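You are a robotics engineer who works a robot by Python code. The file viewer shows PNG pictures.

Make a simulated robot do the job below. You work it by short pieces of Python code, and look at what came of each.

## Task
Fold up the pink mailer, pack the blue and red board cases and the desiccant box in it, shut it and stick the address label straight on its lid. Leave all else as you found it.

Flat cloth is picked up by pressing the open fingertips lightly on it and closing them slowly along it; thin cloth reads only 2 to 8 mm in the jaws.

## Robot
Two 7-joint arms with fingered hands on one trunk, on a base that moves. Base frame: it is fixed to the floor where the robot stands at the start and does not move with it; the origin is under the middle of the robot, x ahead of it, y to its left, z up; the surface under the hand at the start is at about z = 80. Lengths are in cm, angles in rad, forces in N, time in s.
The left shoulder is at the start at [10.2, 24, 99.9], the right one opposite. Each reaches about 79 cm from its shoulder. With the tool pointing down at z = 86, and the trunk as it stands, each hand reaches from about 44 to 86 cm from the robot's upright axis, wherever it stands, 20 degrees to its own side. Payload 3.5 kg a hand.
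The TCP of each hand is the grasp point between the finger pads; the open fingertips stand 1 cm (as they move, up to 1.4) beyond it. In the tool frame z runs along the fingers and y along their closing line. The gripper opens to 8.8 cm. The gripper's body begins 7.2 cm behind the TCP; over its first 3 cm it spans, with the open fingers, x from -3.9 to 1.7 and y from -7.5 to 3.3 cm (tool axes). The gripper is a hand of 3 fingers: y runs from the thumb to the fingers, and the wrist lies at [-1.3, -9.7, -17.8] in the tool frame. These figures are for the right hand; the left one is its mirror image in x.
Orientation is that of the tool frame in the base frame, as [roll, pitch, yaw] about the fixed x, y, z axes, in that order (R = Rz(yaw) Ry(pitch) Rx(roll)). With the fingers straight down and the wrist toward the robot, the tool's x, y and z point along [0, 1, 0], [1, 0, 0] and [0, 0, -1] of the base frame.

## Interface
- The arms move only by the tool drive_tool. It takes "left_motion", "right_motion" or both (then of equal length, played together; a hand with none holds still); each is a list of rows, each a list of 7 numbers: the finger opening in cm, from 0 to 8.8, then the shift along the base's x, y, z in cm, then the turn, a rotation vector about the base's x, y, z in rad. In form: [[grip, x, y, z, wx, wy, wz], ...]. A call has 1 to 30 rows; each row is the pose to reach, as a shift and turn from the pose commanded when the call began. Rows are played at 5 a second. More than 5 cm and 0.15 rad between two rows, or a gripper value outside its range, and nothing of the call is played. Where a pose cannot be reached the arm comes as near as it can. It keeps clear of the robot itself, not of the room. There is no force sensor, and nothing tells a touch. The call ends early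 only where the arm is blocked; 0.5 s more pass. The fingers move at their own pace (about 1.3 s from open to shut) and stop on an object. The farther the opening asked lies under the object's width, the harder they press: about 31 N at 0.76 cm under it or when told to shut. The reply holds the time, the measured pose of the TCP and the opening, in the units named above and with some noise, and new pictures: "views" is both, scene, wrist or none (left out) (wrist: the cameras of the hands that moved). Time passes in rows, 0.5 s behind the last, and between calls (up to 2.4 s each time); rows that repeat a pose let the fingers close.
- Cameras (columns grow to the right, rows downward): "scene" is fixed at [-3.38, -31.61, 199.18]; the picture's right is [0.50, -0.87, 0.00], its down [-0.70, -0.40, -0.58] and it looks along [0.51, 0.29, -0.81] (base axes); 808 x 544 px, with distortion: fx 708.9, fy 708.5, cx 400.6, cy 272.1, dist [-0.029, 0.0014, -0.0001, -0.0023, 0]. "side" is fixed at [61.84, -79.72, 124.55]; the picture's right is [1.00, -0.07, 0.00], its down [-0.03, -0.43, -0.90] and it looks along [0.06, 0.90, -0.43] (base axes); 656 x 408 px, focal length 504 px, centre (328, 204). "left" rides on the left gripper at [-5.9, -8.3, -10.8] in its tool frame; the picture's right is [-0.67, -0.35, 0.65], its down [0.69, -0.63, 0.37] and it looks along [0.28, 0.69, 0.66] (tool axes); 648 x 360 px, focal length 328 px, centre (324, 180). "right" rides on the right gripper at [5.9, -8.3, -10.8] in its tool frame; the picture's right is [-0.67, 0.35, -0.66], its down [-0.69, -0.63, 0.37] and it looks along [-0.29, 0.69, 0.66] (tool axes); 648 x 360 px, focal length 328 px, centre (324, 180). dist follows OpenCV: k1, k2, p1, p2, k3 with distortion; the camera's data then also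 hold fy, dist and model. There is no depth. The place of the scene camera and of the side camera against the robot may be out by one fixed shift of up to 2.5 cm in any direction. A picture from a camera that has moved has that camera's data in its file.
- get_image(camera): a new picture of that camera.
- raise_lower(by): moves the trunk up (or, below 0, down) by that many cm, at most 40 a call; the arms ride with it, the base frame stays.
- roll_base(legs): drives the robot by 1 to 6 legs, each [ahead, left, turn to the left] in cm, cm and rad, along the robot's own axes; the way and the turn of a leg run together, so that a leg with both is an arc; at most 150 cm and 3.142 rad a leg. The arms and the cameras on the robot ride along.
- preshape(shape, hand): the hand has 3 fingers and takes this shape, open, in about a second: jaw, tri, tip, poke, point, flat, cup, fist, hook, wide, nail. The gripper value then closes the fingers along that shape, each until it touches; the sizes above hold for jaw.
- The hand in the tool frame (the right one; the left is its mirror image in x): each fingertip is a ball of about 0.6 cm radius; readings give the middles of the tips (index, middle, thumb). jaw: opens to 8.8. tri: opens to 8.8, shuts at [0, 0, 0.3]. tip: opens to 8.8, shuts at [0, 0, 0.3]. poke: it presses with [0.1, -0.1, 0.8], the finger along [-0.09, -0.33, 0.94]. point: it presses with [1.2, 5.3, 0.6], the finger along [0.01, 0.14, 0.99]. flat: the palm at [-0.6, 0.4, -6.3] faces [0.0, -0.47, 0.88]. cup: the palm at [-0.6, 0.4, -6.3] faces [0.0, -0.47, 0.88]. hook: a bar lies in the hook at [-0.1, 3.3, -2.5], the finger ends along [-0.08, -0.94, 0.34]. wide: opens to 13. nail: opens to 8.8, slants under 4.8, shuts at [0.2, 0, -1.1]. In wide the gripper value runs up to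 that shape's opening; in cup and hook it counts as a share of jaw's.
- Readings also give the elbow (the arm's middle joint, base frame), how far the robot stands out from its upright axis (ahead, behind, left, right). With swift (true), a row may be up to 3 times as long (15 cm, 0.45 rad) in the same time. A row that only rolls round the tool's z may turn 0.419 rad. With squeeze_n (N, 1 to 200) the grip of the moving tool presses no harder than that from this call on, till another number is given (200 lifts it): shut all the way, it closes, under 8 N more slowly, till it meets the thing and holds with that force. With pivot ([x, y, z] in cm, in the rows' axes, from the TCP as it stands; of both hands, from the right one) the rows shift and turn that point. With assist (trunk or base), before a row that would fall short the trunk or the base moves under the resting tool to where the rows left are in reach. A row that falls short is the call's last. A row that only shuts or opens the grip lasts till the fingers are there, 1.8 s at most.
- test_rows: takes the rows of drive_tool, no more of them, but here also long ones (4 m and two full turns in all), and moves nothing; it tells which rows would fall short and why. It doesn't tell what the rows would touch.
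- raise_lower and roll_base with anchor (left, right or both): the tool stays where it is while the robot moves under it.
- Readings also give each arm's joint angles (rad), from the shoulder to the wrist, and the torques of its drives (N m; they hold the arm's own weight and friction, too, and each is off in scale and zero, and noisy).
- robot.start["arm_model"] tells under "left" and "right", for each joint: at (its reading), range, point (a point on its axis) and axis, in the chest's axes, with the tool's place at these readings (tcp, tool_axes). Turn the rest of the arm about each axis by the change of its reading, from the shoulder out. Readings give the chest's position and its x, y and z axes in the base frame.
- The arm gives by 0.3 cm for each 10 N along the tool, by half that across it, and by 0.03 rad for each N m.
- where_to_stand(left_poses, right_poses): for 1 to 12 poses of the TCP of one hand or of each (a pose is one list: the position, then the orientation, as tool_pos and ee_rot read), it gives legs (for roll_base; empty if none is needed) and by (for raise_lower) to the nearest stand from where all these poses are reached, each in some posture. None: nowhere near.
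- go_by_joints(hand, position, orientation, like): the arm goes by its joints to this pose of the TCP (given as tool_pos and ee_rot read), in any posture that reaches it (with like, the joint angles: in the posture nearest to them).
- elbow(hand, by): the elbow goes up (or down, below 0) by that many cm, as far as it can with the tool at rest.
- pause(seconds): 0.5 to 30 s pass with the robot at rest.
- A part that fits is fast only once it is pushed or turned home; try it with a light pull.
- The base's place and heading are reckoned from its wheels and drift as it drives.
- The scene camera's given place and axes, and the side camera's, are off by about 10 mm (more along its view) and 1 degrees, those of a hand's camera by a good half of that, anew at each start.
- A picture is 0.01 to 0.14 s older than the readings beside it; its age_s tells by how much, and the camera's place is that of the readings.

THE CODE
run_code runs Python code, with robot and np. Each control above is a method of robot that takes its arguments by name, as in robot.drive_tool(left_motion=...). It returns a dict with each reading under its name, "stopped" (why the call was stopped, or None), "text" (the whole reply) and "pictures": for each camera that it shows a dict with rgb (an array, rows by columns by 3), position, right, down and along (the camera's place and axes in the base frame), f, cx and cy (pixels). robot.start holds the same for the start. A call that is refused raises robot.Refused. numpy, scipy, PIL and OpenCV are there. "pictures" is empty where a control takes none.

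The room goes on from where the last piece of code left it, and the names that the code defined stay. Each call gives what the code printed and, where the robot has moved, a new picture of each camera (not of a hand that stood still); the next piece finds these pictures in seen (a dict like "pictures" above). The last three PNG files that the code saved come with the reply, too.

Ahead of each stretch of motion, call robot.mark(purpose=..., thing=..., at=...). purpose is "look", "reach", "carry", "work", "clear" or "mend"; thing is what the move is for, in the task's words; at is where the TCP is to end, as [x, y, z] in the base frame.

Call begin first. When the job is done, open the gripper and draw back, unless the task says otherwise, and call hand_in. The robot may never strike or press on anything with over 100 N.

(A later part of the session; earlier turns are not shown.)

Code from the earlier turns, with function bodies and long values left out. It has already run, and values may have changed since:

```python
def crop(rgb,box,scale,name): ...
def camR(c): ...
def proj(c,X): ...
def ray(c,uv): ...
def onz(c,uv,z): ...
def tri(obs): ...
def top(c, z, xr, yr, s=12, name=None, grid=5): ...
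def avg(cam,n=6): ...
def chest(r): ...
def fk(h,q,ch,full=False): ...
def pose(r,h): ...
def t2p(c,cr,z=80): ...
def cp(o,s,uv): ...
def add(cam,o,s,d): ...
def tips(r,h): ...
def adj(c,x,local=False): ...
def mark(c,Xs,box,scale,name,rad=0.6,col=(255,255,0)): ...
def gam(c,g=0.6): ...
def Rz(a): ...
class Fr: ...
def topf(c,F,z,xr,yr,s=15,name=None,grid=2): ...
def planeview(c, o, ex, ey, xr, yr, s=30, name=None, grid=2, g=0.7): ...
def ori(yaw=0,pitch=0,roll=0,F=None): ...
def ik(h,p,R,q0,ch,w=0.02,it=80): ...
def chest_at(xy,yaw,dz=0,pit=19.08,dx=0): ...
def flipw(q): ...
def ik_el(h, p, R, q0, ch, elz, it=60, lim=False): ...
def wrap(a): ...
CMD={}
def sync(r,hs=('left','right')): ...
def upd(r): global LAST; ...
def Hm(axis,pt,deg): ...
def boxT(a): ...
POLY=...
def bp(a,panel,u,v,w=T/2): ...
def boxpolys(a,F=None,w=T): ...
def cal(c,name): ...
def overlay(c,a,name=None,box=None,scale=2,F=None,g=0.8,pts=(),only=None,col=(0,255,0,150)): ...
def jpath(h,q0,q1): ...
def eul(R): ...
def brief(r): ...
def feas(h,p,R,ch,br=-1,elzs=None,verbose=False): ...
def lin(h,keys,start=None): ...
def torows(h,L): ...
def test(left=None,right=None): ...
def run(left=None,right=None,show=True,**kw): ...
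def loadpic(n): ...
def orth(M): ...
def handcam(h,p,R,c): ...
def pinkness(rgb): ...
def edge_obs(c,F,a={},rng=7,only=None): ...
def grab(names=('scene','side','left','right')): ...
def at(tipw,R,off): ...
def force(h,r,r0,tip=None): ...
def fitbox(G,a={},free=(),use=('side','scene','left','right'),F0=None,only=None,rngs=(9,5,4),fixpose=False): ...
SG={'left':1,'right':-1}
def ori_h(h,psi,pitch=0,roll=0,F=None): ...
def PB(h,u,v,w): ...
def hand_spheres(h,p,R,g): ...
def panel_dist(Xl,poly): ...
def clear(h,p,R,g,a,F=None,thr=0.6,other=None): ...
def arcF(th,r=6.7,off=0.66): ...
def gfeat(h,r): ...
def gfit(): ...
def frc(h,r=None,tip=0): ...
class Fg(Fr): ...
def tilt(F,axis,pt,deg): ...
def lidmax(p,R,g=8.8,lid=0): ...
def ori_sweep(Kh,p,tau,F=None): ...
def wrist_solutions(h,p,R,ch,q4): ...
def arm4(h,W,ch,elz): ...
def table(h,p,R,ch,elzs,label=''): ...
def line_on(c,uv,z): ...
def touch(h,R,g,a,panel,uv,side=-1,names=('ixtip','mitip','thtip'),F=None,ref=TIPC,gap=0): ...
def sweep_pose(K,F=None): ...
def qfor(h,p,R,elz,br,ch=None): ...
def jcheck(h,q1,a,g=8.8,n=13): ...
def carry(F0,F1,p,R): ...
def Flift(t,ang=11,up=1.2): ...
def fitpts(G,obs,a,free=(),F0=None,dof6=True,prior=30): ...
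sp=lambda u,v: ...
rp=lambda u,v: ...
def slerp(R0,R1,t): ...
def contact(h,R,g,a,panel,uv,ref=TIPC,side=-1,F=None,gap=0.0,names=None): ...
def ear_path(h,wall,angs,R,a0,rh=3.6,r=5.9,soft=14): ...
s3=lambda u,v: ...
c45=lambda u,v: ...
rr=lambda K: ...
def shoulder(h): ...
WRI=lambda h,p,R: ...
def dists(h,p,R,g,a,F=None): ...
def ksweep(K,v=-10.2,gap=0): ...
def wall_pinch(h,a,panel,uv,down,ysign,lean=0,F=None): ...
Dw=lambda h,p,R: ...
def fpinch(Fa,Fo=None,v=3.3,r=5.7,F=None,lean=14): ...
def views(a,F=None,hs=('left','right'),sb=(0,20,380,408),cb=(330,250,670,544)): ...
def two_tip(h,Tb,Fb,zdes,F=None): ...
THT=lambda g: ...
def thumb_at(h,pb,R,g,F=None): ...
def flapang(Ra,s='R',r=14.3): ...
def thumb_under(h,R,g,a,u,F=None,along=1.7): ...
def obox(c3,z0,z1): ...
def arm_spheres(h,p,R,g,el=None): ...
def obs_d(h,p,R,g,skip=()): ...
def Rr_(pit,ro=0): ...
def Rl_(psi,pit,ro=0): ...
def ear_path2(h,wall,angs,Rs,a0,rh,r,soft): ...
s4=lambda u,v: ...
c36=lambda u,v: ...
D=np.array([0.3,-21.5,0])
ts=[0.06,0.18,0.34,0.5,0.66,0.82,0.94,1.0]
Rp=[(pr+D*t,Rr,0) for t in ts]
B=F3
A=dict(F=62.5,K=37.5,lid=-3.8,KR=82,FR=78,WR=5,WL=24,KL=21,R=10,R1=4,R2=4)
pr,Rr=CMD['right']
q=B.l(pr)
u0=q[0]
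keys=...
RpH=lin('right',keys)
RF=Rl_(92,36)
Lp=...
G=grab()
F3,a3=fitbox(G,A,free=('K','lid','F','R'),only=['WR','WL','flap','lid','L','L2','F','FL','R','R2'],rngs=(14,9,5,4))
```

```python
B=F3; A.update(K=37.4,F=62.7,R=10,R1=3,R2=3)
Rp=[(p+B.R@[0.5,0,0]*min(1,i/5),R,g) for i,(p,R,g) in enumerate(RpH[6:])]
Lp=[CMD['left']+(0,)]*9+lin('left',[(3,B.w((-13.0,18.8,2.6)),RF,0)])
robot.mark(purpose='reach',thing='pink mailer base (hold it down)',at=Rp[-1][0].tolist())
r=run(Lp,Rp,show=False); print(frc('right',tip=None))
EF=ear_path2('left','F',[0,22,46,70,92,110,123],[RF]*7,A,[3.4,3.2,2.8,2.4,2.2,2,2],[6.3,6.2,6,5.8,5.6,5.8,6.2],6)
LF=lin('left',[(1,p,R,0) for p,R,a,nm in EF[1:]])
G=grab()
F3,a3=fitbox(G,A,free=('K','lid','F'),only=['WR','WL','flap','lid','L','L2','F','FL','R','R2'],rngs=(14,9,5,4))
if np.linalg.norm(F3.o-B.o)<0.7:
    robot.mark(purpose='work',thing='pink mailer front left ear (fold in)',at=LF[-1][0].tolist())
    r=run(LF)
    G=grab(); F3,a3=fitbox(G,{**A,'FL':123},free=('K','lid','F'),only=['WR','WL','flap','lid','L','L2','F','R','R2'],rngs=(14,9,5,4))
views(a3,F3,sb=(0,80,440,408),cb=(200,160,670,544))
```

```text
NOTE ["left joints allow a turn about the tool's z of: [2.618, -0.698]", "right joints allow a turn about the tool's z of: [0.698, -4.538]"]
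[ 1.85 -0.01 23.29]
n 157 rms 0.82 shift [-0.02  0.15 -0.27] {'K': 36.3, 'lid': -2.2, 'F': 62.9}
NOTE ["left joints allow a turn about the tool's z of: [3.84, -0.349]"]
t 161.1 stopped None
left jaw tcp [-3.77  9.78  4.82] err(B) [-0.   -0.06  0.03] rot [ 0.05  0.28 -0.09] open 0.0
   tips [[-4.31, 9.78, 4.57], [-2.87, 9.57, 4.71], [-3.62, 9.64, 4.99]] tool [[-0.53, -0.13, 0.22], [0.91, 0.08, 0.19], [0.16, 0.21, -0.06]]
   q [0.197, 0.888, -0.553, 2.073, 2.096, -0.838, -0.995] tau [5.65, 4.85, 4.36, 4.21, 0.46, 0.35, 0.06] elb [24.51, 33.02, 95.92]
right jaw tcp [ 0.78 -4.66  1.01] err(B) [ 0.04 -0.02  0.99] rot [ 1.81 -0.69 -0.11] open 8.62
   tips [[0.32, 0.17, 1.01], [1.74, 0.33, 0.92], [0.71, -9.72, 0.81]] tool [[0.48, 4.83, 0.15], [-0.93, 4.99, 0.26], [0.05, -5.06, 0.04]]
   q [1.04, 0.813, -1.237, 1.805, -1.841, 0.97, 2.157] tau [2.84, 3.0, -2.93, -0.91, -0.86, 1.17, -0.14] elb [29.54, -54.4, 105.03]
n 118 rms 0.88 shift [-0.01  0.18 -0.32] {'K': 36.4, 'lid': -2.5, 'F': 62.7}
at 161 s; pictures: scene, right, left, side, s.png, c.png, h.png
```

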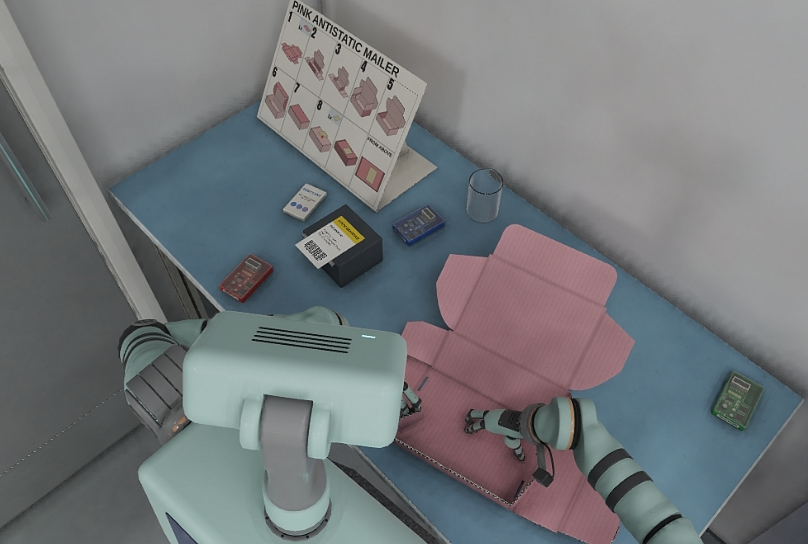

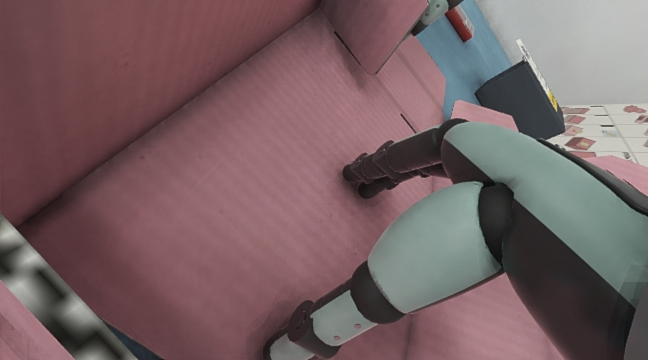

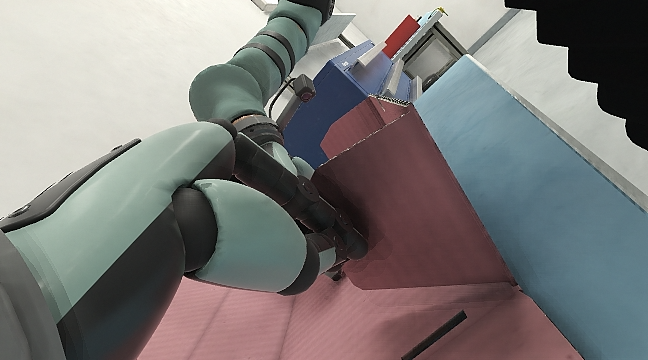

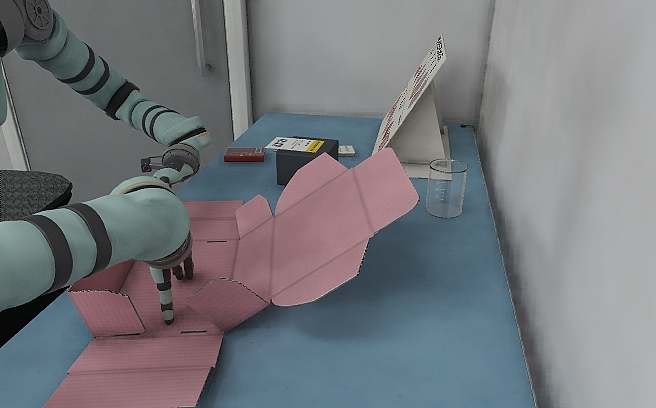

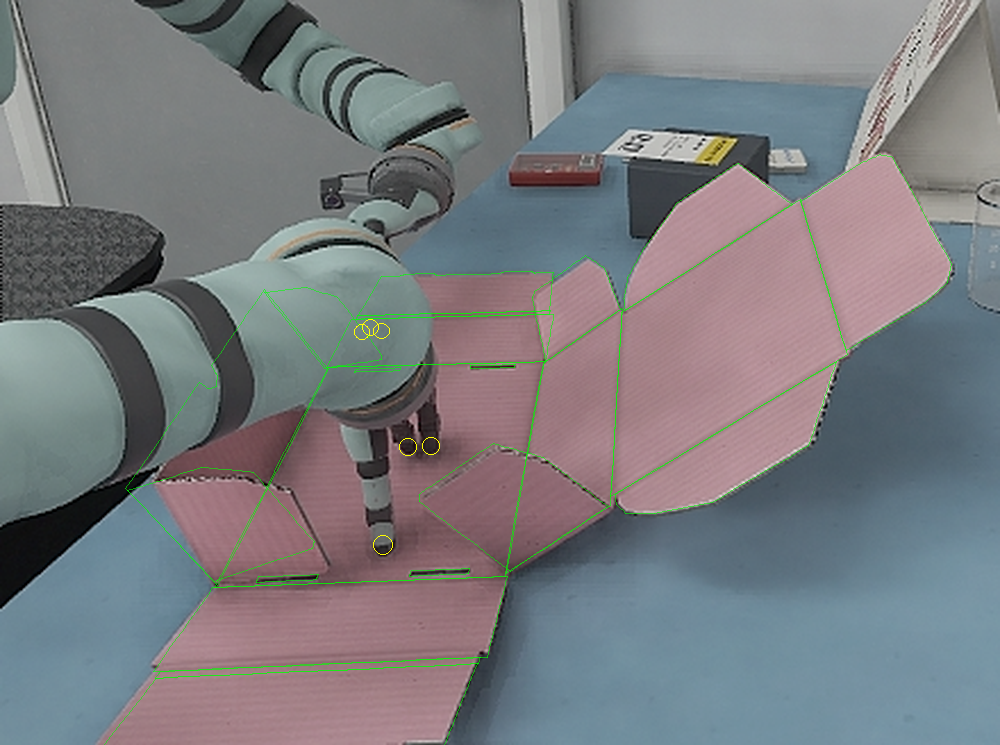

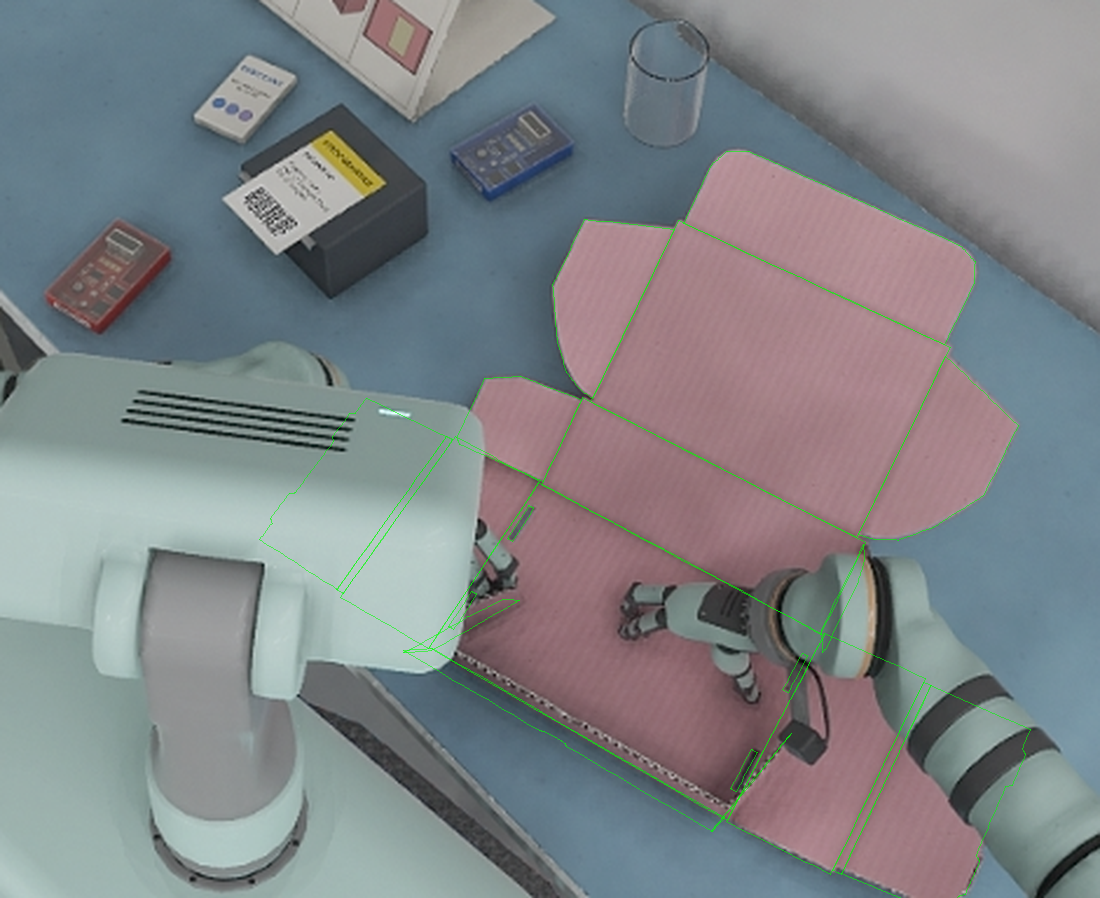

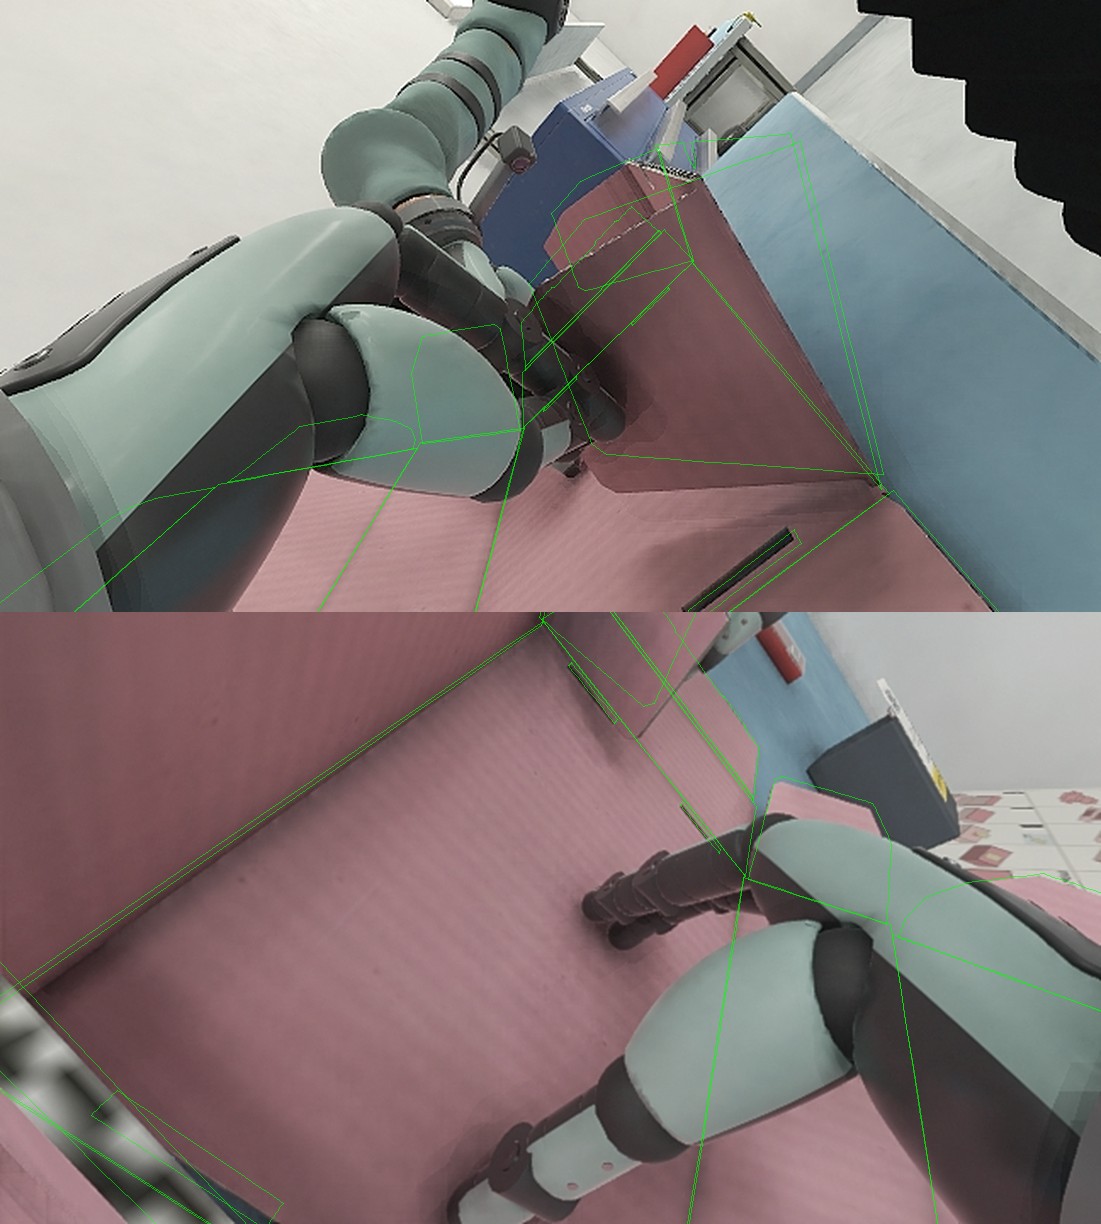

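```python
B=F3
h17=lambda u,v:np.array([u/1.7,v/1.7]); s227=lambda u,v:np.array([u/2.273,80+v/2.273])
obs=[('side','FR',(-15.5,-12.05),s227(156,480)),('side','FR',(-13.9,-19.7),s227(291,490)),('side','FR',(-8.5,-19.5),s227(329,565)),('left','F',(-15.7,12.05),h17(703,178)),('left','FL',(-8.5,19.5),h17(612,488)),('right','FL',(-8.5,19.5),h17(638,738-612))]
Fm,am=fitpts(G,obs,{**A,'FL':123,'F':75},free=('F','FL','FR'),dof6=None)
A.update(K=36.4,lid=-2.5,FL=80,F=68)
gK=4.0
def kl_thumb(an,K,R,rh=3.0,r=5.9,g=gK):
    a={**A,'K':K,'KL':an}
    p,nm=contact('left',R,g,a,'KL',(8.05+rh,12.05+r),ref=THT(g),names=('thtip','th0')); return p,a,nm
for an,K,psi,pit,r_ in [(22,36.4,76,34,6.3),(40,39,76,36,6.2),(60,39,77,36,6),(80,38,78,32,5.8),(100,36,79,26,5.8),(120,35,78,22,6.0)]:
    R=Rl_(psi,pit); p,a,nm=kl_thumb(an,K,R,r=r_)
    print(an,B.l(p+R@THT(gK)).round(1),nm,Dw('left',p,R),clear('left',p,R,gK,a,thr=0.6,other=(*CMD['right'],8.8)),obs_d('left',p,R,gK))
print([bp({**A},'KL',*q).round(1).tolist() for q in POLY['KL']])
```

```text
pose [ 0.  0.  0. -0.  0. -0.] {'F': 75.3, 'FL': 122.0, 'FR': 77.4} res [0.5 0.6 1.2 0.2 0.5 0.6]
22 [ 9.8 18.4  2.8] th0 43.0 ['KL:th1 -0.31'] {}
40 [ 8.3 17.4  4.5] th0 41.0 ['KL:th1 -0.13'] {}
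60 [ 7.3 15.7  5.7] thtip 39.6 ['KL:thtip -0.00'] {}
80 [ 7.  13.8  6.3] thtip 38.7 ['KL:thtip -0.00'] {}
100 [ 7.  11.8  6.6] thtip 38.5 ['KL:thtip -0.00'] {}
120 [7.3 9.7 6.4] thtip 38.7 ['KL:thtip -0.02'] {}
[[8.3, 12.0, 0.3], [6.7, 18.8, 2.3], [6.9, 19.2, 2.7], [11.1, 19.2, 5.8], [12.7, 16.9, 5.8], [14.0, 12.0, 4.5]]
at 161 s; pictures: none, as the robot has not moved
```

```python
A.update(F=70)
def thL(pb,psi,pit,g,ro=0): R=Rl_(psi,pit,ro); return (thumb_at('left',pb,R,g),R,g)
go=lin('left',[(1,B.w((-3.5,13.2,4.9)),RF,0),(1,B.w((-2.2,16.8,5.2)),Rl_(89,36),0.5),(1,*thL((0.8,20.3,4.0),85,36,3)),(1,*thL((4.5,21.8,2.9),80,35,5.5)),(1,*thL((8,22,2.3),76,34,6)),(1,*thL((9.5,20.6,2.2),76,34,6))])
fold=[]
for an,K,psi,pit,r_,g in [(24,37,76,34,6.3,6),(42,39,76,36,6.1,5.5),(61,39,77,36,5.9,5),(81,38,78,32,5.7,4.5),(101,36,79,26,5.7,4),(121,35,78,22,6.0,4)]:
    R=Rl_(psi,pit); p,a,nm=kl_thumb(an,K,R,r=r_,g=g,rh=2.8); fold.append((p,R,g))
    print(an,B.l(p+R@THT(g)).round(1),nm,Dw('left',p,R),clear('left',p,R,g,a,thr=0.6,other=(*CMD['right'],8.8)),obs_d('left',p,R,g))
for l in go: print(B.l(l[0]).round(1),Dw('left',*l[:2]),clear('left',*l,A,thr=1.0),obs_d('left',*l))
def ear_pinch(h,a,ear,rh,r,lean,F=None):
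    F=F or B; s=SG[h]; M=boxT(a)[ear]; y=F.R@M[:3,2]; z=np.array([0,0,-1.])+F.R[:,0]*-np.tan(np.radians(lean)); z-=y*(z@y); z/=np.linalg.norm(z)
    R=np.c_[np.cross(y,z),y,z]
    return F.w(bp(a,ear,(8.05+rh)*(1 if ear[0]=='K' else -1),s*(12.05+r)))-R@np.array([0,0,0.3]),R
for K,lean in((36,16),(48,12),(60,7),(72,3),(80,0),(86,-2)):
    a={**A,'K':K,'KL':102}; p,R=ear_pinch('left',a,'KL',1.8,5.2,lean)
    print(K,B.l(p).round(1),B.l(WRI('left',p,R)).round(1),Dw('left',p,R),clear('left',p,R,0.3,a,thr=0.8,other=(*CMD['right'],8.8)),clear('left',p,R,3,a,thr=0.3),obs_d('left',p,R,0))
r=test(go+fold)
```

```text
24 [ 9.5 18.4  2.8] th0 42.6 ['KL:th1 -0.35'] {}
42 [ 8.2 17.3  4.4] th0 40.7 ['KL:th1 -0.16'] {}
61 [ 7.2 15.6  5.6] thtip 39.5 ['KL:thtip -0.00'] {}
81 [ 6.9 13.7  6.2] thtip 38.7 ['KL:thtip -0.00'] {}
101 [ 6.9 11.7  6.4] thtip 38.5 ['KL:thtip -0.00'] {}
121 [7.2 9.6 6.2] thtip 38.6 ['KL:thtip -0.02'] {}
[-3.5 13.2  4.9] 35.6 ['FL:ix1 -0.55'] {}
[-2.2 16.8  5.2] 36.2 [] {}
[ 0.9 18.7  5.5] 37.9 [] {}
[ 5.  19.2  5. ] 40.0 [] {}
[ 8.7 19.2  4.5] 42.1 [] {}
[10.2 17.8  4.4] 43.2 ['KL:mitip 0.75'] {}
36 [ 6.6 10.9  5.5] [11.9 18.4 23.7] 44.0 ['KL:thtip 0.10'] [] {}
48 [ 5.5 10.9  5.1] [ 9.3 18.8 23.5] 41.6 ['KL:thtip 0.10'] [] {}
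60 [ 4.6 10.9  4.5] [ 6.5 19.3 22.9] 39.1 ['KL:thtip 0.10'] [] {}
72 [ 3.8 11.   3.7] [ 4.3 19.8 22. ] 37.3 ['KL:thtip 0.10'] [] {}
80 [ 3.4 11.   3. ] [ 2.8 20.1 21.2] 36.2 ['KL:thtip 0.10'] [] {}
86 [ 3.1 11.   2.5] [ 1.8 20.3 20.5] 35.5 ['KL:thtip 0.10', 'WL:flange 0.22'] ['WL:flange 0.22'] {}
every row is in reach
left fingertips at the last pose, as now bent (base frame): [[51.6, -9.6, 87.1], [53.1, -9.6, 87.2], [52.4, -9.8, 87.5]]
at 161 s; pictures: scene, side
```

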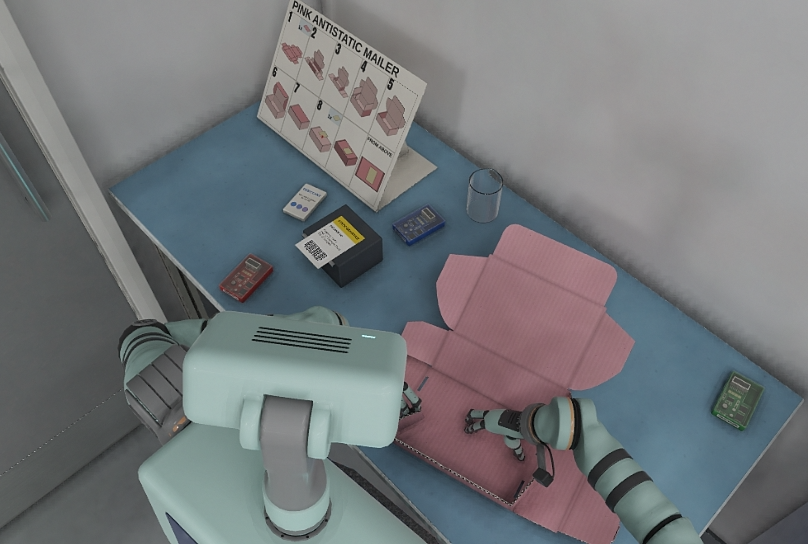

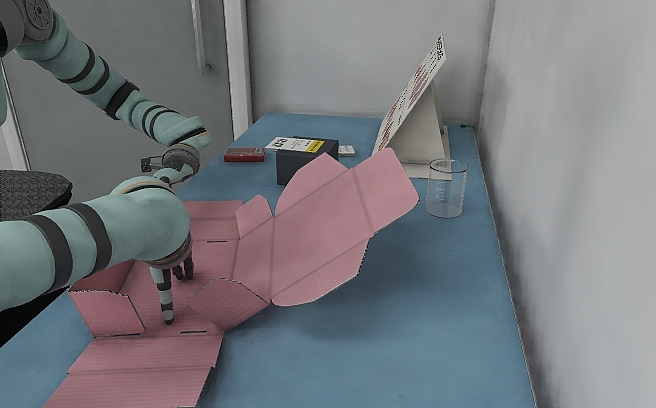

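```python
go=lin('left',[(1,B.w((-3.5,13.4,4.9)),RF,1.5),(1,B.w((-2.2,17.4,5.2)),Rl_(89,36),3.5),(1,*thL((0.5,21,3.8),85,36,5.5)),(1,*thL((3.2,22,3.0),81,35,6)),(1,*thL((5.8,22.2,2.5),78,34,6)),(1,*thL((8.3,22,2.3),76,34,6)),(1,*thL((9.5,20.6,2.2),76,34,6))])
robot.mark(purpose='reach',thing='pink mailer back left ear',at=go[-1][0].tolist())
r=run(go,show=False)
G=grab(); F3,a3=fitbox(G,A,free=('K','lid','F'),only=['WR','WL','flap','lid','L','L2','F','R','R2','FR'],rngs=(14,9,5,4)); Gk=G
robot.mark(purpose='work',thing='pink mailer back left ear (fold in)',at=fold[-1][0].tolist())
r=run(fold)
G=grab(); F3,a3=fitbox(G,{**a3,'KL':121},free=('K','lid'),only=['WR','WL','flap','lid','L','L2','F','R','R2'],rngs=(14,9,5,4))
views(a3,F3,sb=(0,80,440,408),cb=(200,160,670,544))
```

```text
NOTE ["left joints allow a turn about the tool's z of: [3.491, -0.524]"]
n 119 rms 0.88 shift [-0.    0.   -0.01] {'K': 36.2, 'lid': -2.2, 'F': 70.0}
NOTE ["left joints allow a turn about the tool's z of: [4.014, -2.094]"]
t 165.0 stopped None
left jaw tcp [7.53 7.37 7.3 ] err(B) [-0.14  0.09 -0.1 ] rot [0.46 0.16 0.01] open 4.7
   tips [[7.57, 4.73, 7.91], [8.88, 5.07, 7.97], [6.8, 10.65, 5.73]] tool [[-0.51, 2.63, 0.38], [0.84, 2.6, 0.31], [-0.03, -3.7, 0.23]]
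   q [0.681, 0.977, -0.819, 1.97, 1.606, -0.681, -0.267] tau [9.08, 4.75, 6.41, 3.19, 0.35, 0.67, 0.06] elb [35.84, 30.74, 101.99]
right jaw tcp [ 0.82 -4.82  1.  ] err(B) [ 0.03 -0.01  0.98] rot [ 1.81 -0.68 -0.11] open 8.71
   tips [[0.33, 0.01, 1.0], [1.74, 0.17, 0.91], [0.85, -9.8, 0.67]] tool [[0.48, 4.83, 0.15], [-0.93, 4.99, 0.26], [-0.03, -4.98, 0.17]]
   q [1.042, 0.813, -1.237, 1.808, -1.843, 0.97, 2.161] tau [2.75, 3.88, -2.63, -1.11, -0.99, 1.12, -0.08] elb [29.54, -54.4, 105.03]
n 136 rms 0.99 shift [ 0.06  0.02 -0.07] {'K': 36.5, 'lid': -1.9}
at 165 s; pictures: scene, left, side, s.png, c.png, h.png
```

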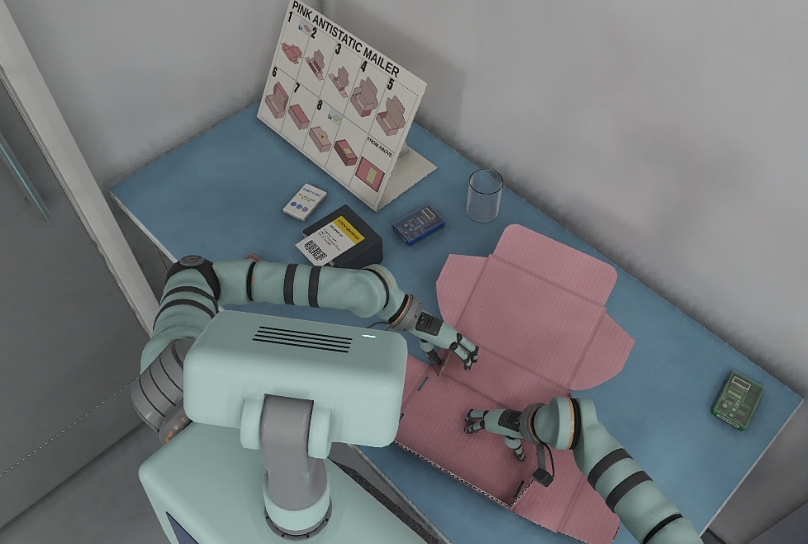

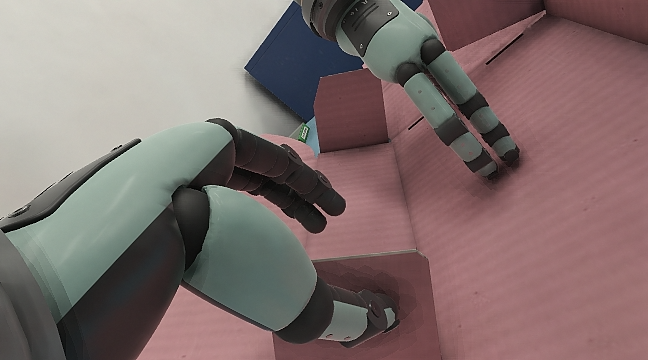

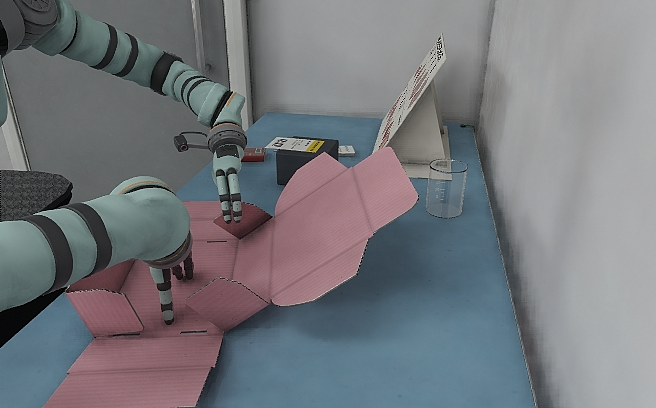

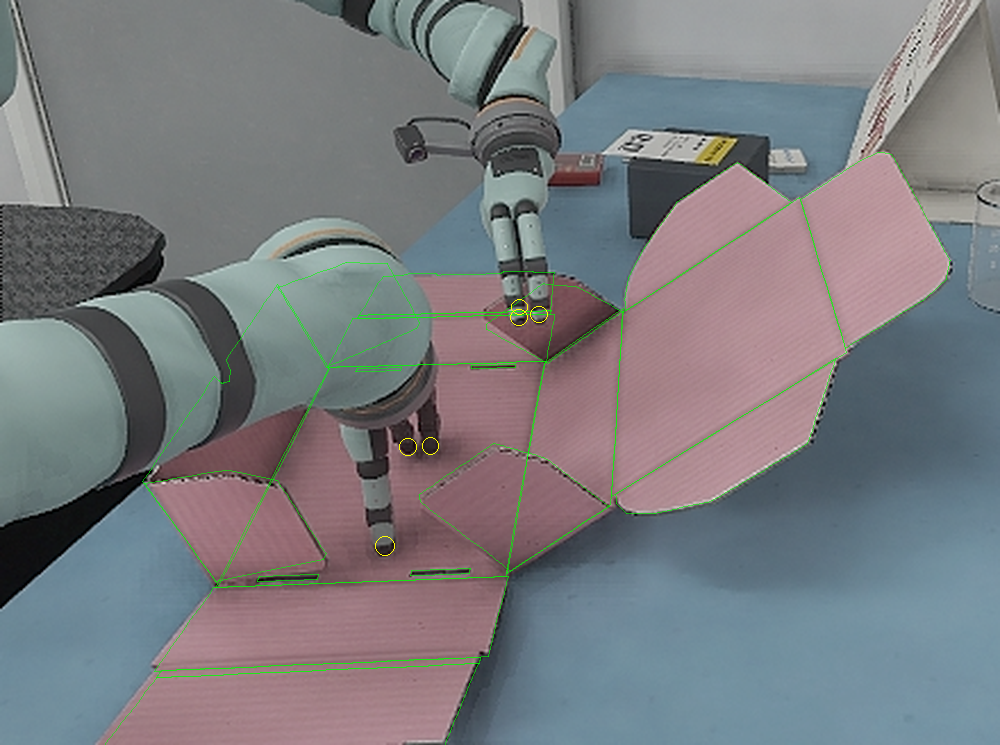

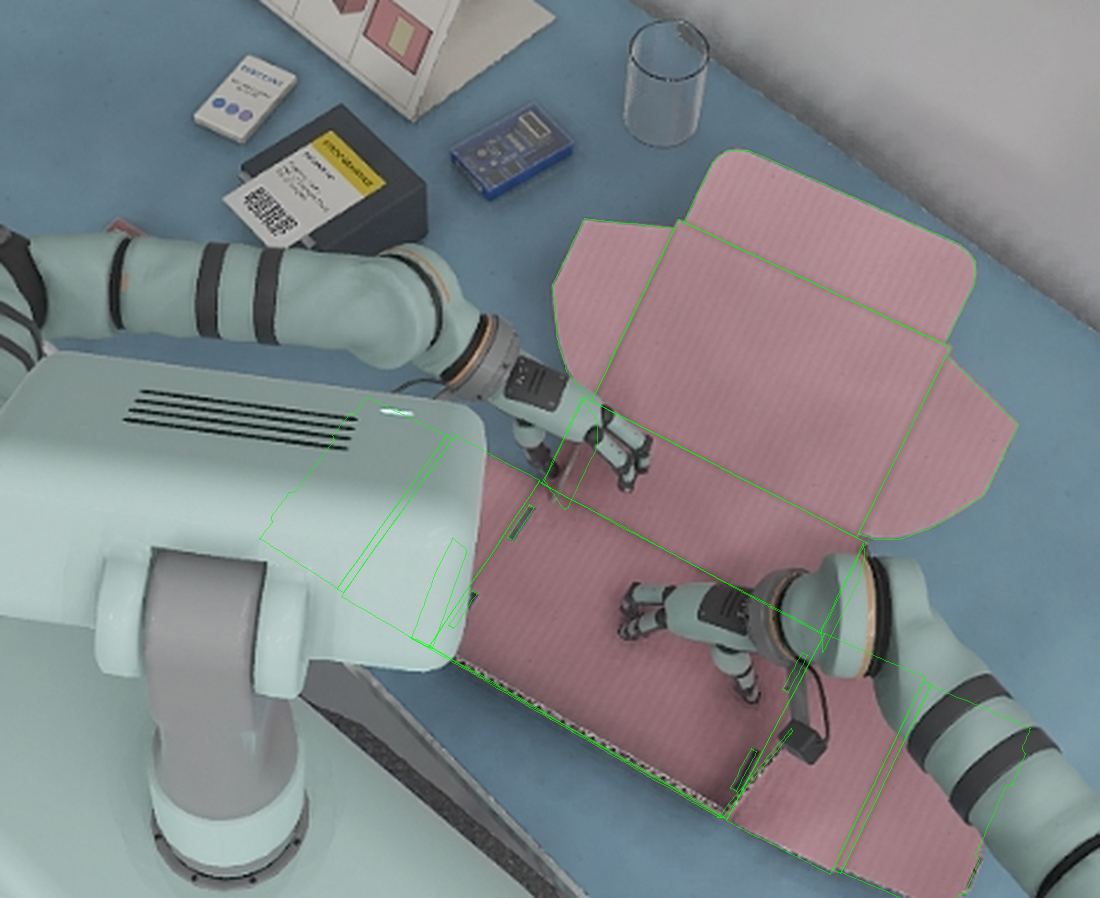

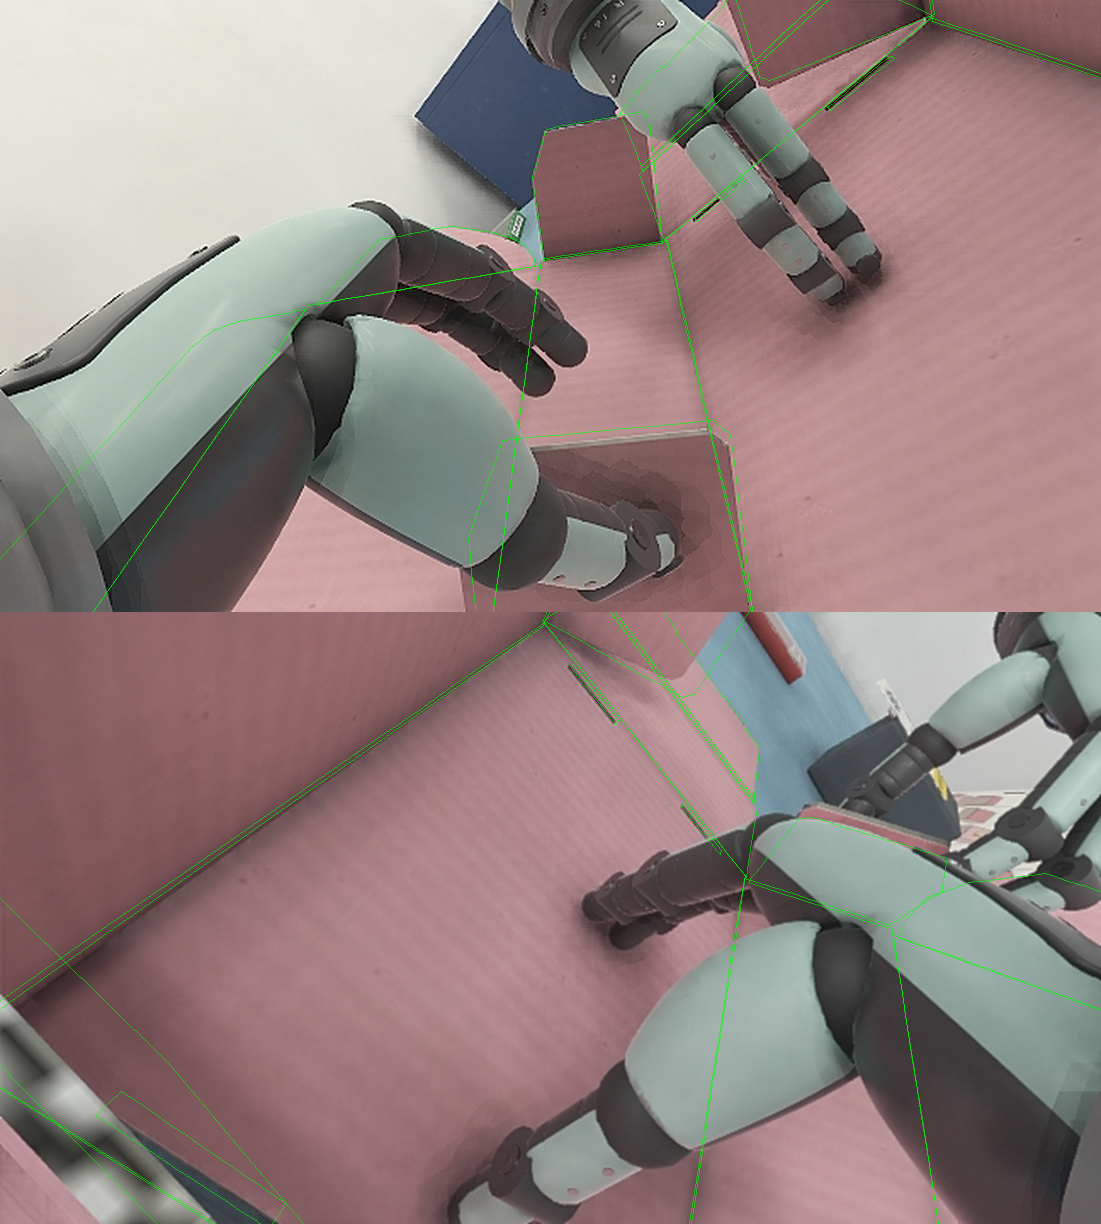

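```python
B=F3; A.update(K=36.4,lid=-2,F=72)
pl,Rl=CMD['left']
a={**A,'KL':102}; pP,RP=ear_pinch('left',a,'KL',1.9,5.2,16)
n=B.R@boxT({**A,'KL':118})['KL'][:3,2]
Lp=lin('left',[(1,pl+n*1.1,Rl,4),(5,pP+RP[:,1]*0.5,RP,4),(1,pP,RP,4)])
for l in Lp: print(B.l(l[0]).round(1),B.l(l[0]+l[1]@np.array([0,-3.4,0.23])).round(1),Dw('left',*l[:2]),clear('left',*l,{**A,'KL':92},thr=0.5,other=(*CMD['right'],8.8)),obs_d('left',*l))
robot.mark(purpose='reach',thing='pink mailer back left ear (pinch it)',at=pP.tolist())
r=run(Lp+[(pP,RP,0)]*1,show=False)
brief(r)
G=grab(); views({**A,'KL':102},B,sb=(100,120,400,350),cb=(330,220,670,500))
```

```text
[7.9 6.3 7. ] [7.3 9.3 5.5] 39.2 [] {}
[7.7 7.1 6.7] [ 7.  10.3  5.6] 39.8 ['KL:th1 0.25'] {}
[7.4 8.  6.4] [ 6.8 11.2  5.6] 40.7 ['KL:th1 -0.28'] {}
[7.2 8.8 6.1] [ 6.6 12.1  5.7] 41.7 ['KL:th1 -0.75'] {}
[7.  9.6 5.8] [ 6.4 13.   5.8] 42.9 ['KL:th1 -0.54'] {}
[ 6.7 10.4  5.5] [ 6.2 13.8  5.9] 44.3 ['KL:th1 -0.13'] {}
[ 6.6 10.9  5.6] [ 6.2 14.3  5.9] 44.1 ['KL:th1 0.36'] {}
NOTE ["left joints allow a turn about the tool's z of: [1.222, -2.793]"]
t 169.5 stopped None
left jaw tcp [ 6.7  10.94  5.53] err(B) [ 0.05  0.01 -0.06] rot [-0.16 -0.1  -0.04] open 0.0
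   tips [[6.12, 11.2, 5.55], [7.58, 11.11, 5.17], [6.55, 12.05, 5.63]] tool [[-0.51, -0.33, 0.18], [0.96, 0.0, 0.11], [0.01, -1.12, 0.09]]
   q [1.066, 0.941, -1.094, 1.735, 2.028, -1.278, 0.031] tau [11.74, 5.41, 6.08, 1.53, 0.22, 0.05, 0.04] elb [42.54, 26.26, 107.73]
right jaw tcp [ 0.76 -4.83  1.03] err(B) [0.03 0.01 1.01] rot [ 1.64 -0.62  0.  ] open 7.99
   tips [[0.26, 0.0, 1.01], [1.67, 0.17, 0.92], [0.72, -9.7, 0.77]] tool [[0.48, 4.83, 0.15], [-0.93, 4.99, 0.26], [0.07, -4.88, 0.12]]
   q [1.044, 0.813, -1.239, 1.81, -1.847, 0.972, 2.164] tau [2.26, 3.84, -2.99, -1.49, -1.05, 1.24, -0.09] elb [29.81, -54.53, 104.96]
at 170 s; pictures: scene, right, left, side, s.png, c.png, h.png
```

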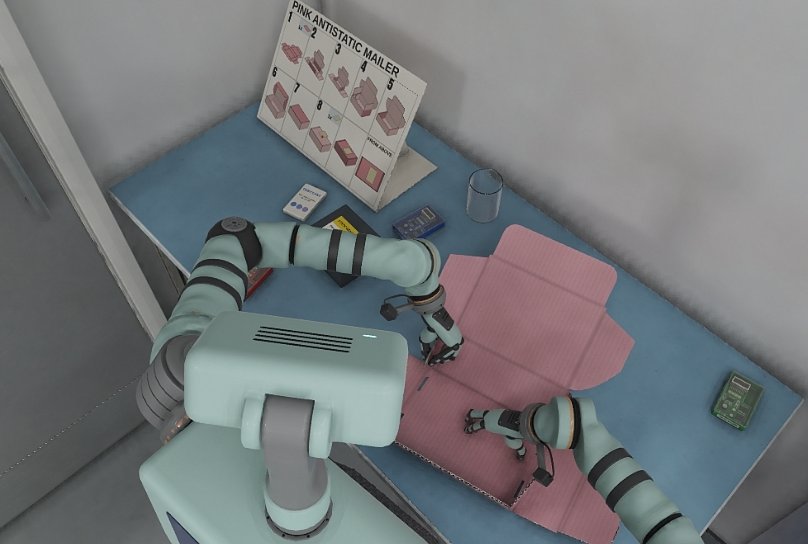

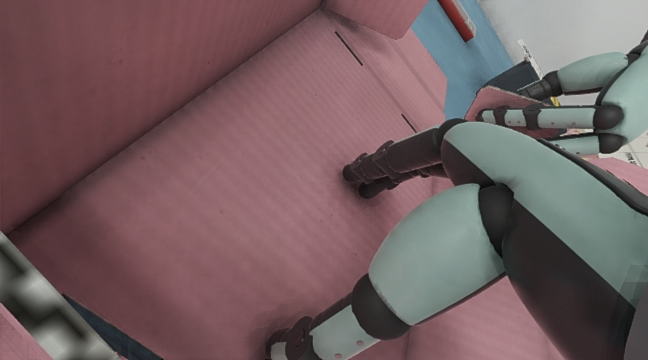

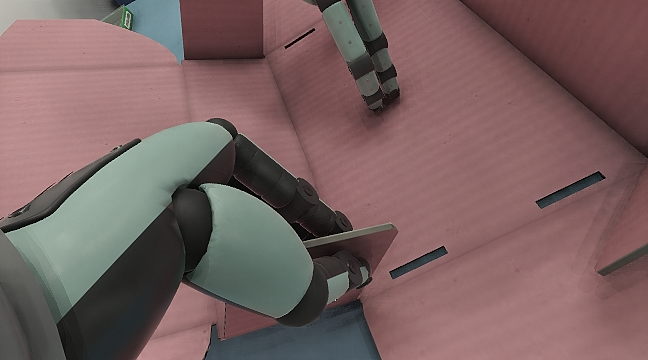

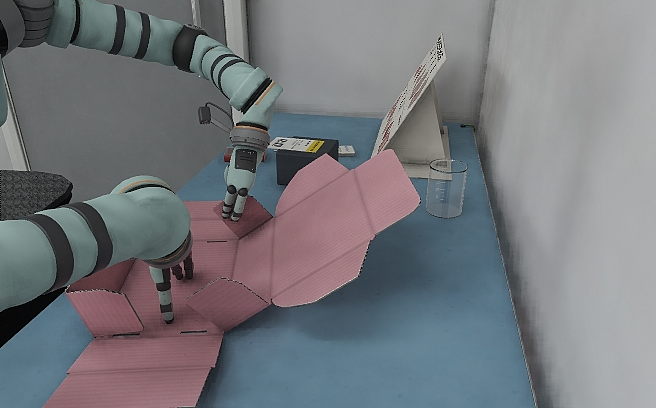

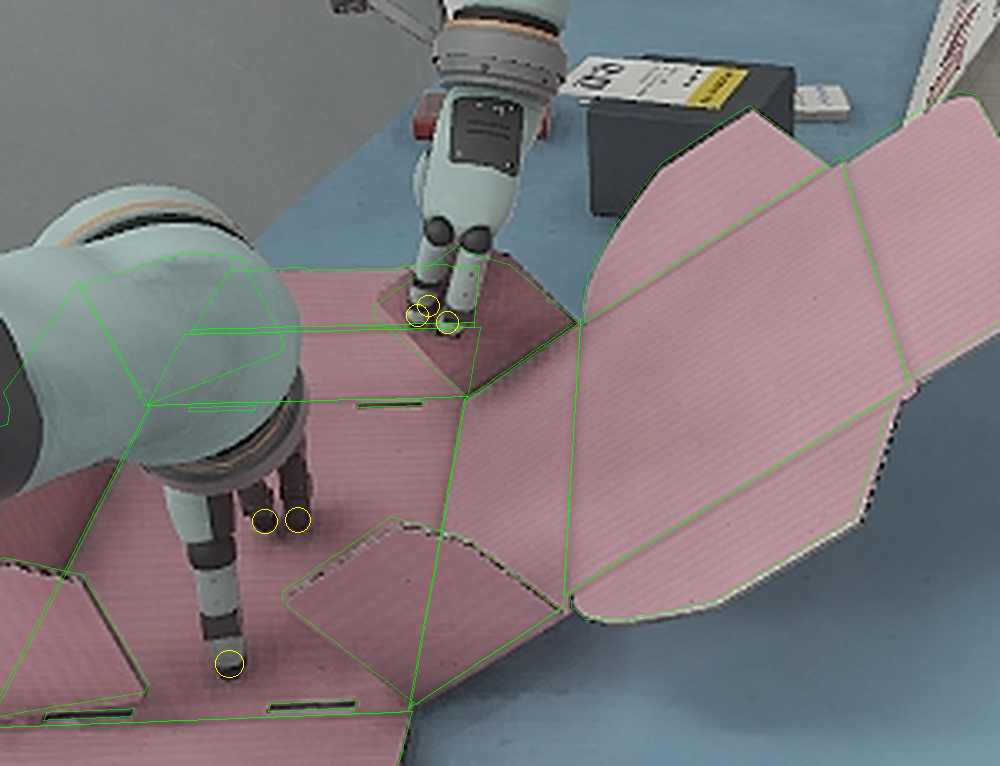

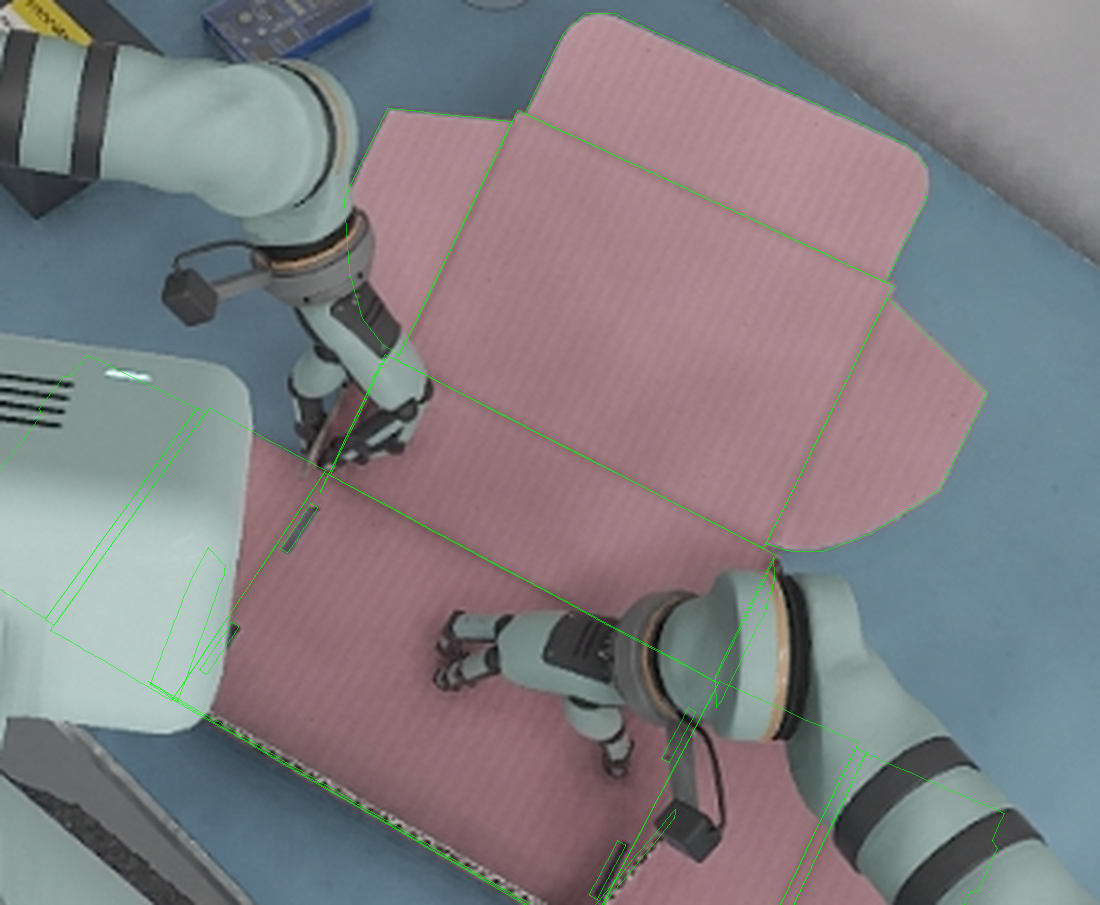

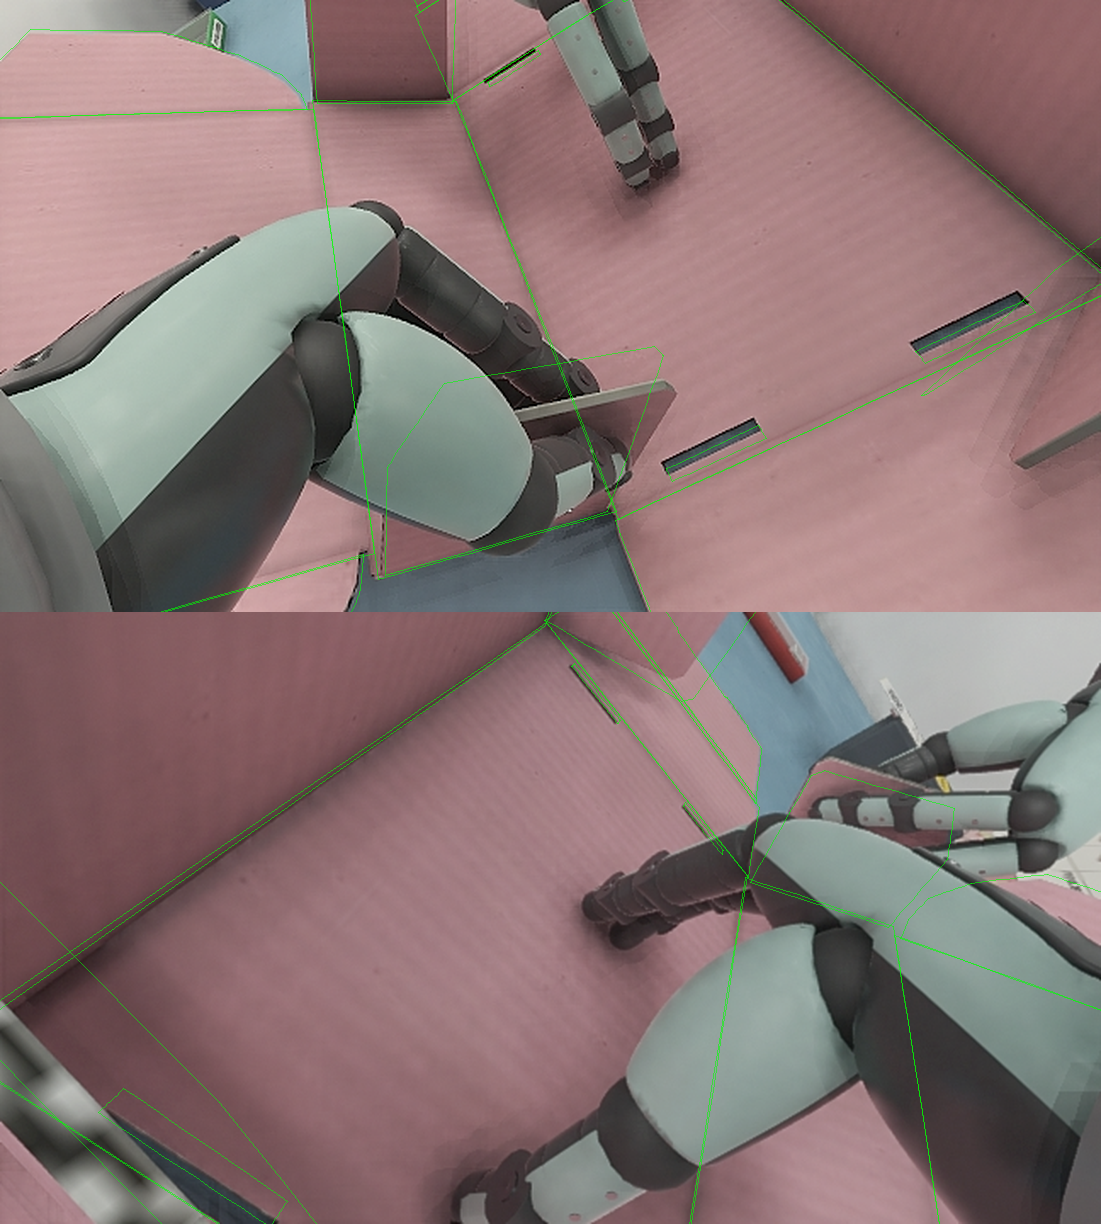

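```python
Lp=[]
for K,lean in((43,14),(52,11),(61,7),(70,4),(78,1),(84,-1),(87,-2)):
    a={**A,'K':K,'KL':102}; p,R=ear_pinch('left',a,'KL',1.95,5.15,lean); Lp.append((p,R,0))
Lp=lin('left',[(1,*x) for x in Lp]); print(len(Lp))
robot.mark(purpose='work',thing='pink mailer back wall (raise it by its left ear)',at=Lp[-1][0].tolist())
r=run(Lp); print(frc('left',tip=None))
G=grab(); F3,a3=fitbox(G,{**A,'K':86,'KL':97,'FL':70},free=('K','lid'),only=['WR','flap','lid','L','L2','F','R','R2'],rngs=(14,9,5,4))
views(a3,F3,sb=(40,40,400,380),cb=(330,220,670,544))
```

```text
7
NOTE ["left joints allow a turn about the tool's z of: [4.363, -2.094]"]
t 171.7 stopped None
left jaw tcp [ 3.13 11.15  2.59] err(B) [ 0.02  0.17 -0.01] rot [ 0.13 -0.14 -0.39] open 0.0
   tips [[2.57, 11.37, 2.4], [3.86, 11.27, 2.48], [3.01, 12.29, 2.49]] tool [[-0.51, -0.33, 0.18], [0.74, 0.03, 0.14], [0.11, -1.14, 0.12]]
   q [0.824, 1.038, -1.052, 2.101, 1.339, -0.981, 0.22] tau [6.57, 4.67, 3.82, 2.73, 0.67, 0.17, 0.19] elb [37.81, 30.59, 105.09]
right jaw tcp [ 0.75 -4.84  1.02] err(B) [ 0.02 -0.    1.  ] rot [ 1.47 -0.51  0.11] open 7.89
   tips [[0.24, -0.01, 0.99], [1.65, 0.16, 0.9], [0.71, -9.76, 0.89]] tool [[0.48, 4.83, 0.15], [-0.93, 4.99, 0.26], [0.08, -4.92, 0.0]]
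   q [1.045, 0.812, -1.241, 1.808, -1.847, 0.976, 2.162] tau [3.02, 3.32, -2.84, -1.67, -0.96, 1.3, -0.07] elb [29.81, -54.53, 104.96]
[3.27 0.15 3.86]
n 75 rms 0.82 shift [-0.13 -0.09  0.07] {'K': 80.1, 'lid': 2.1}
at 172 s; pictures: scene, left, side, s.png, c.png, h.png
```

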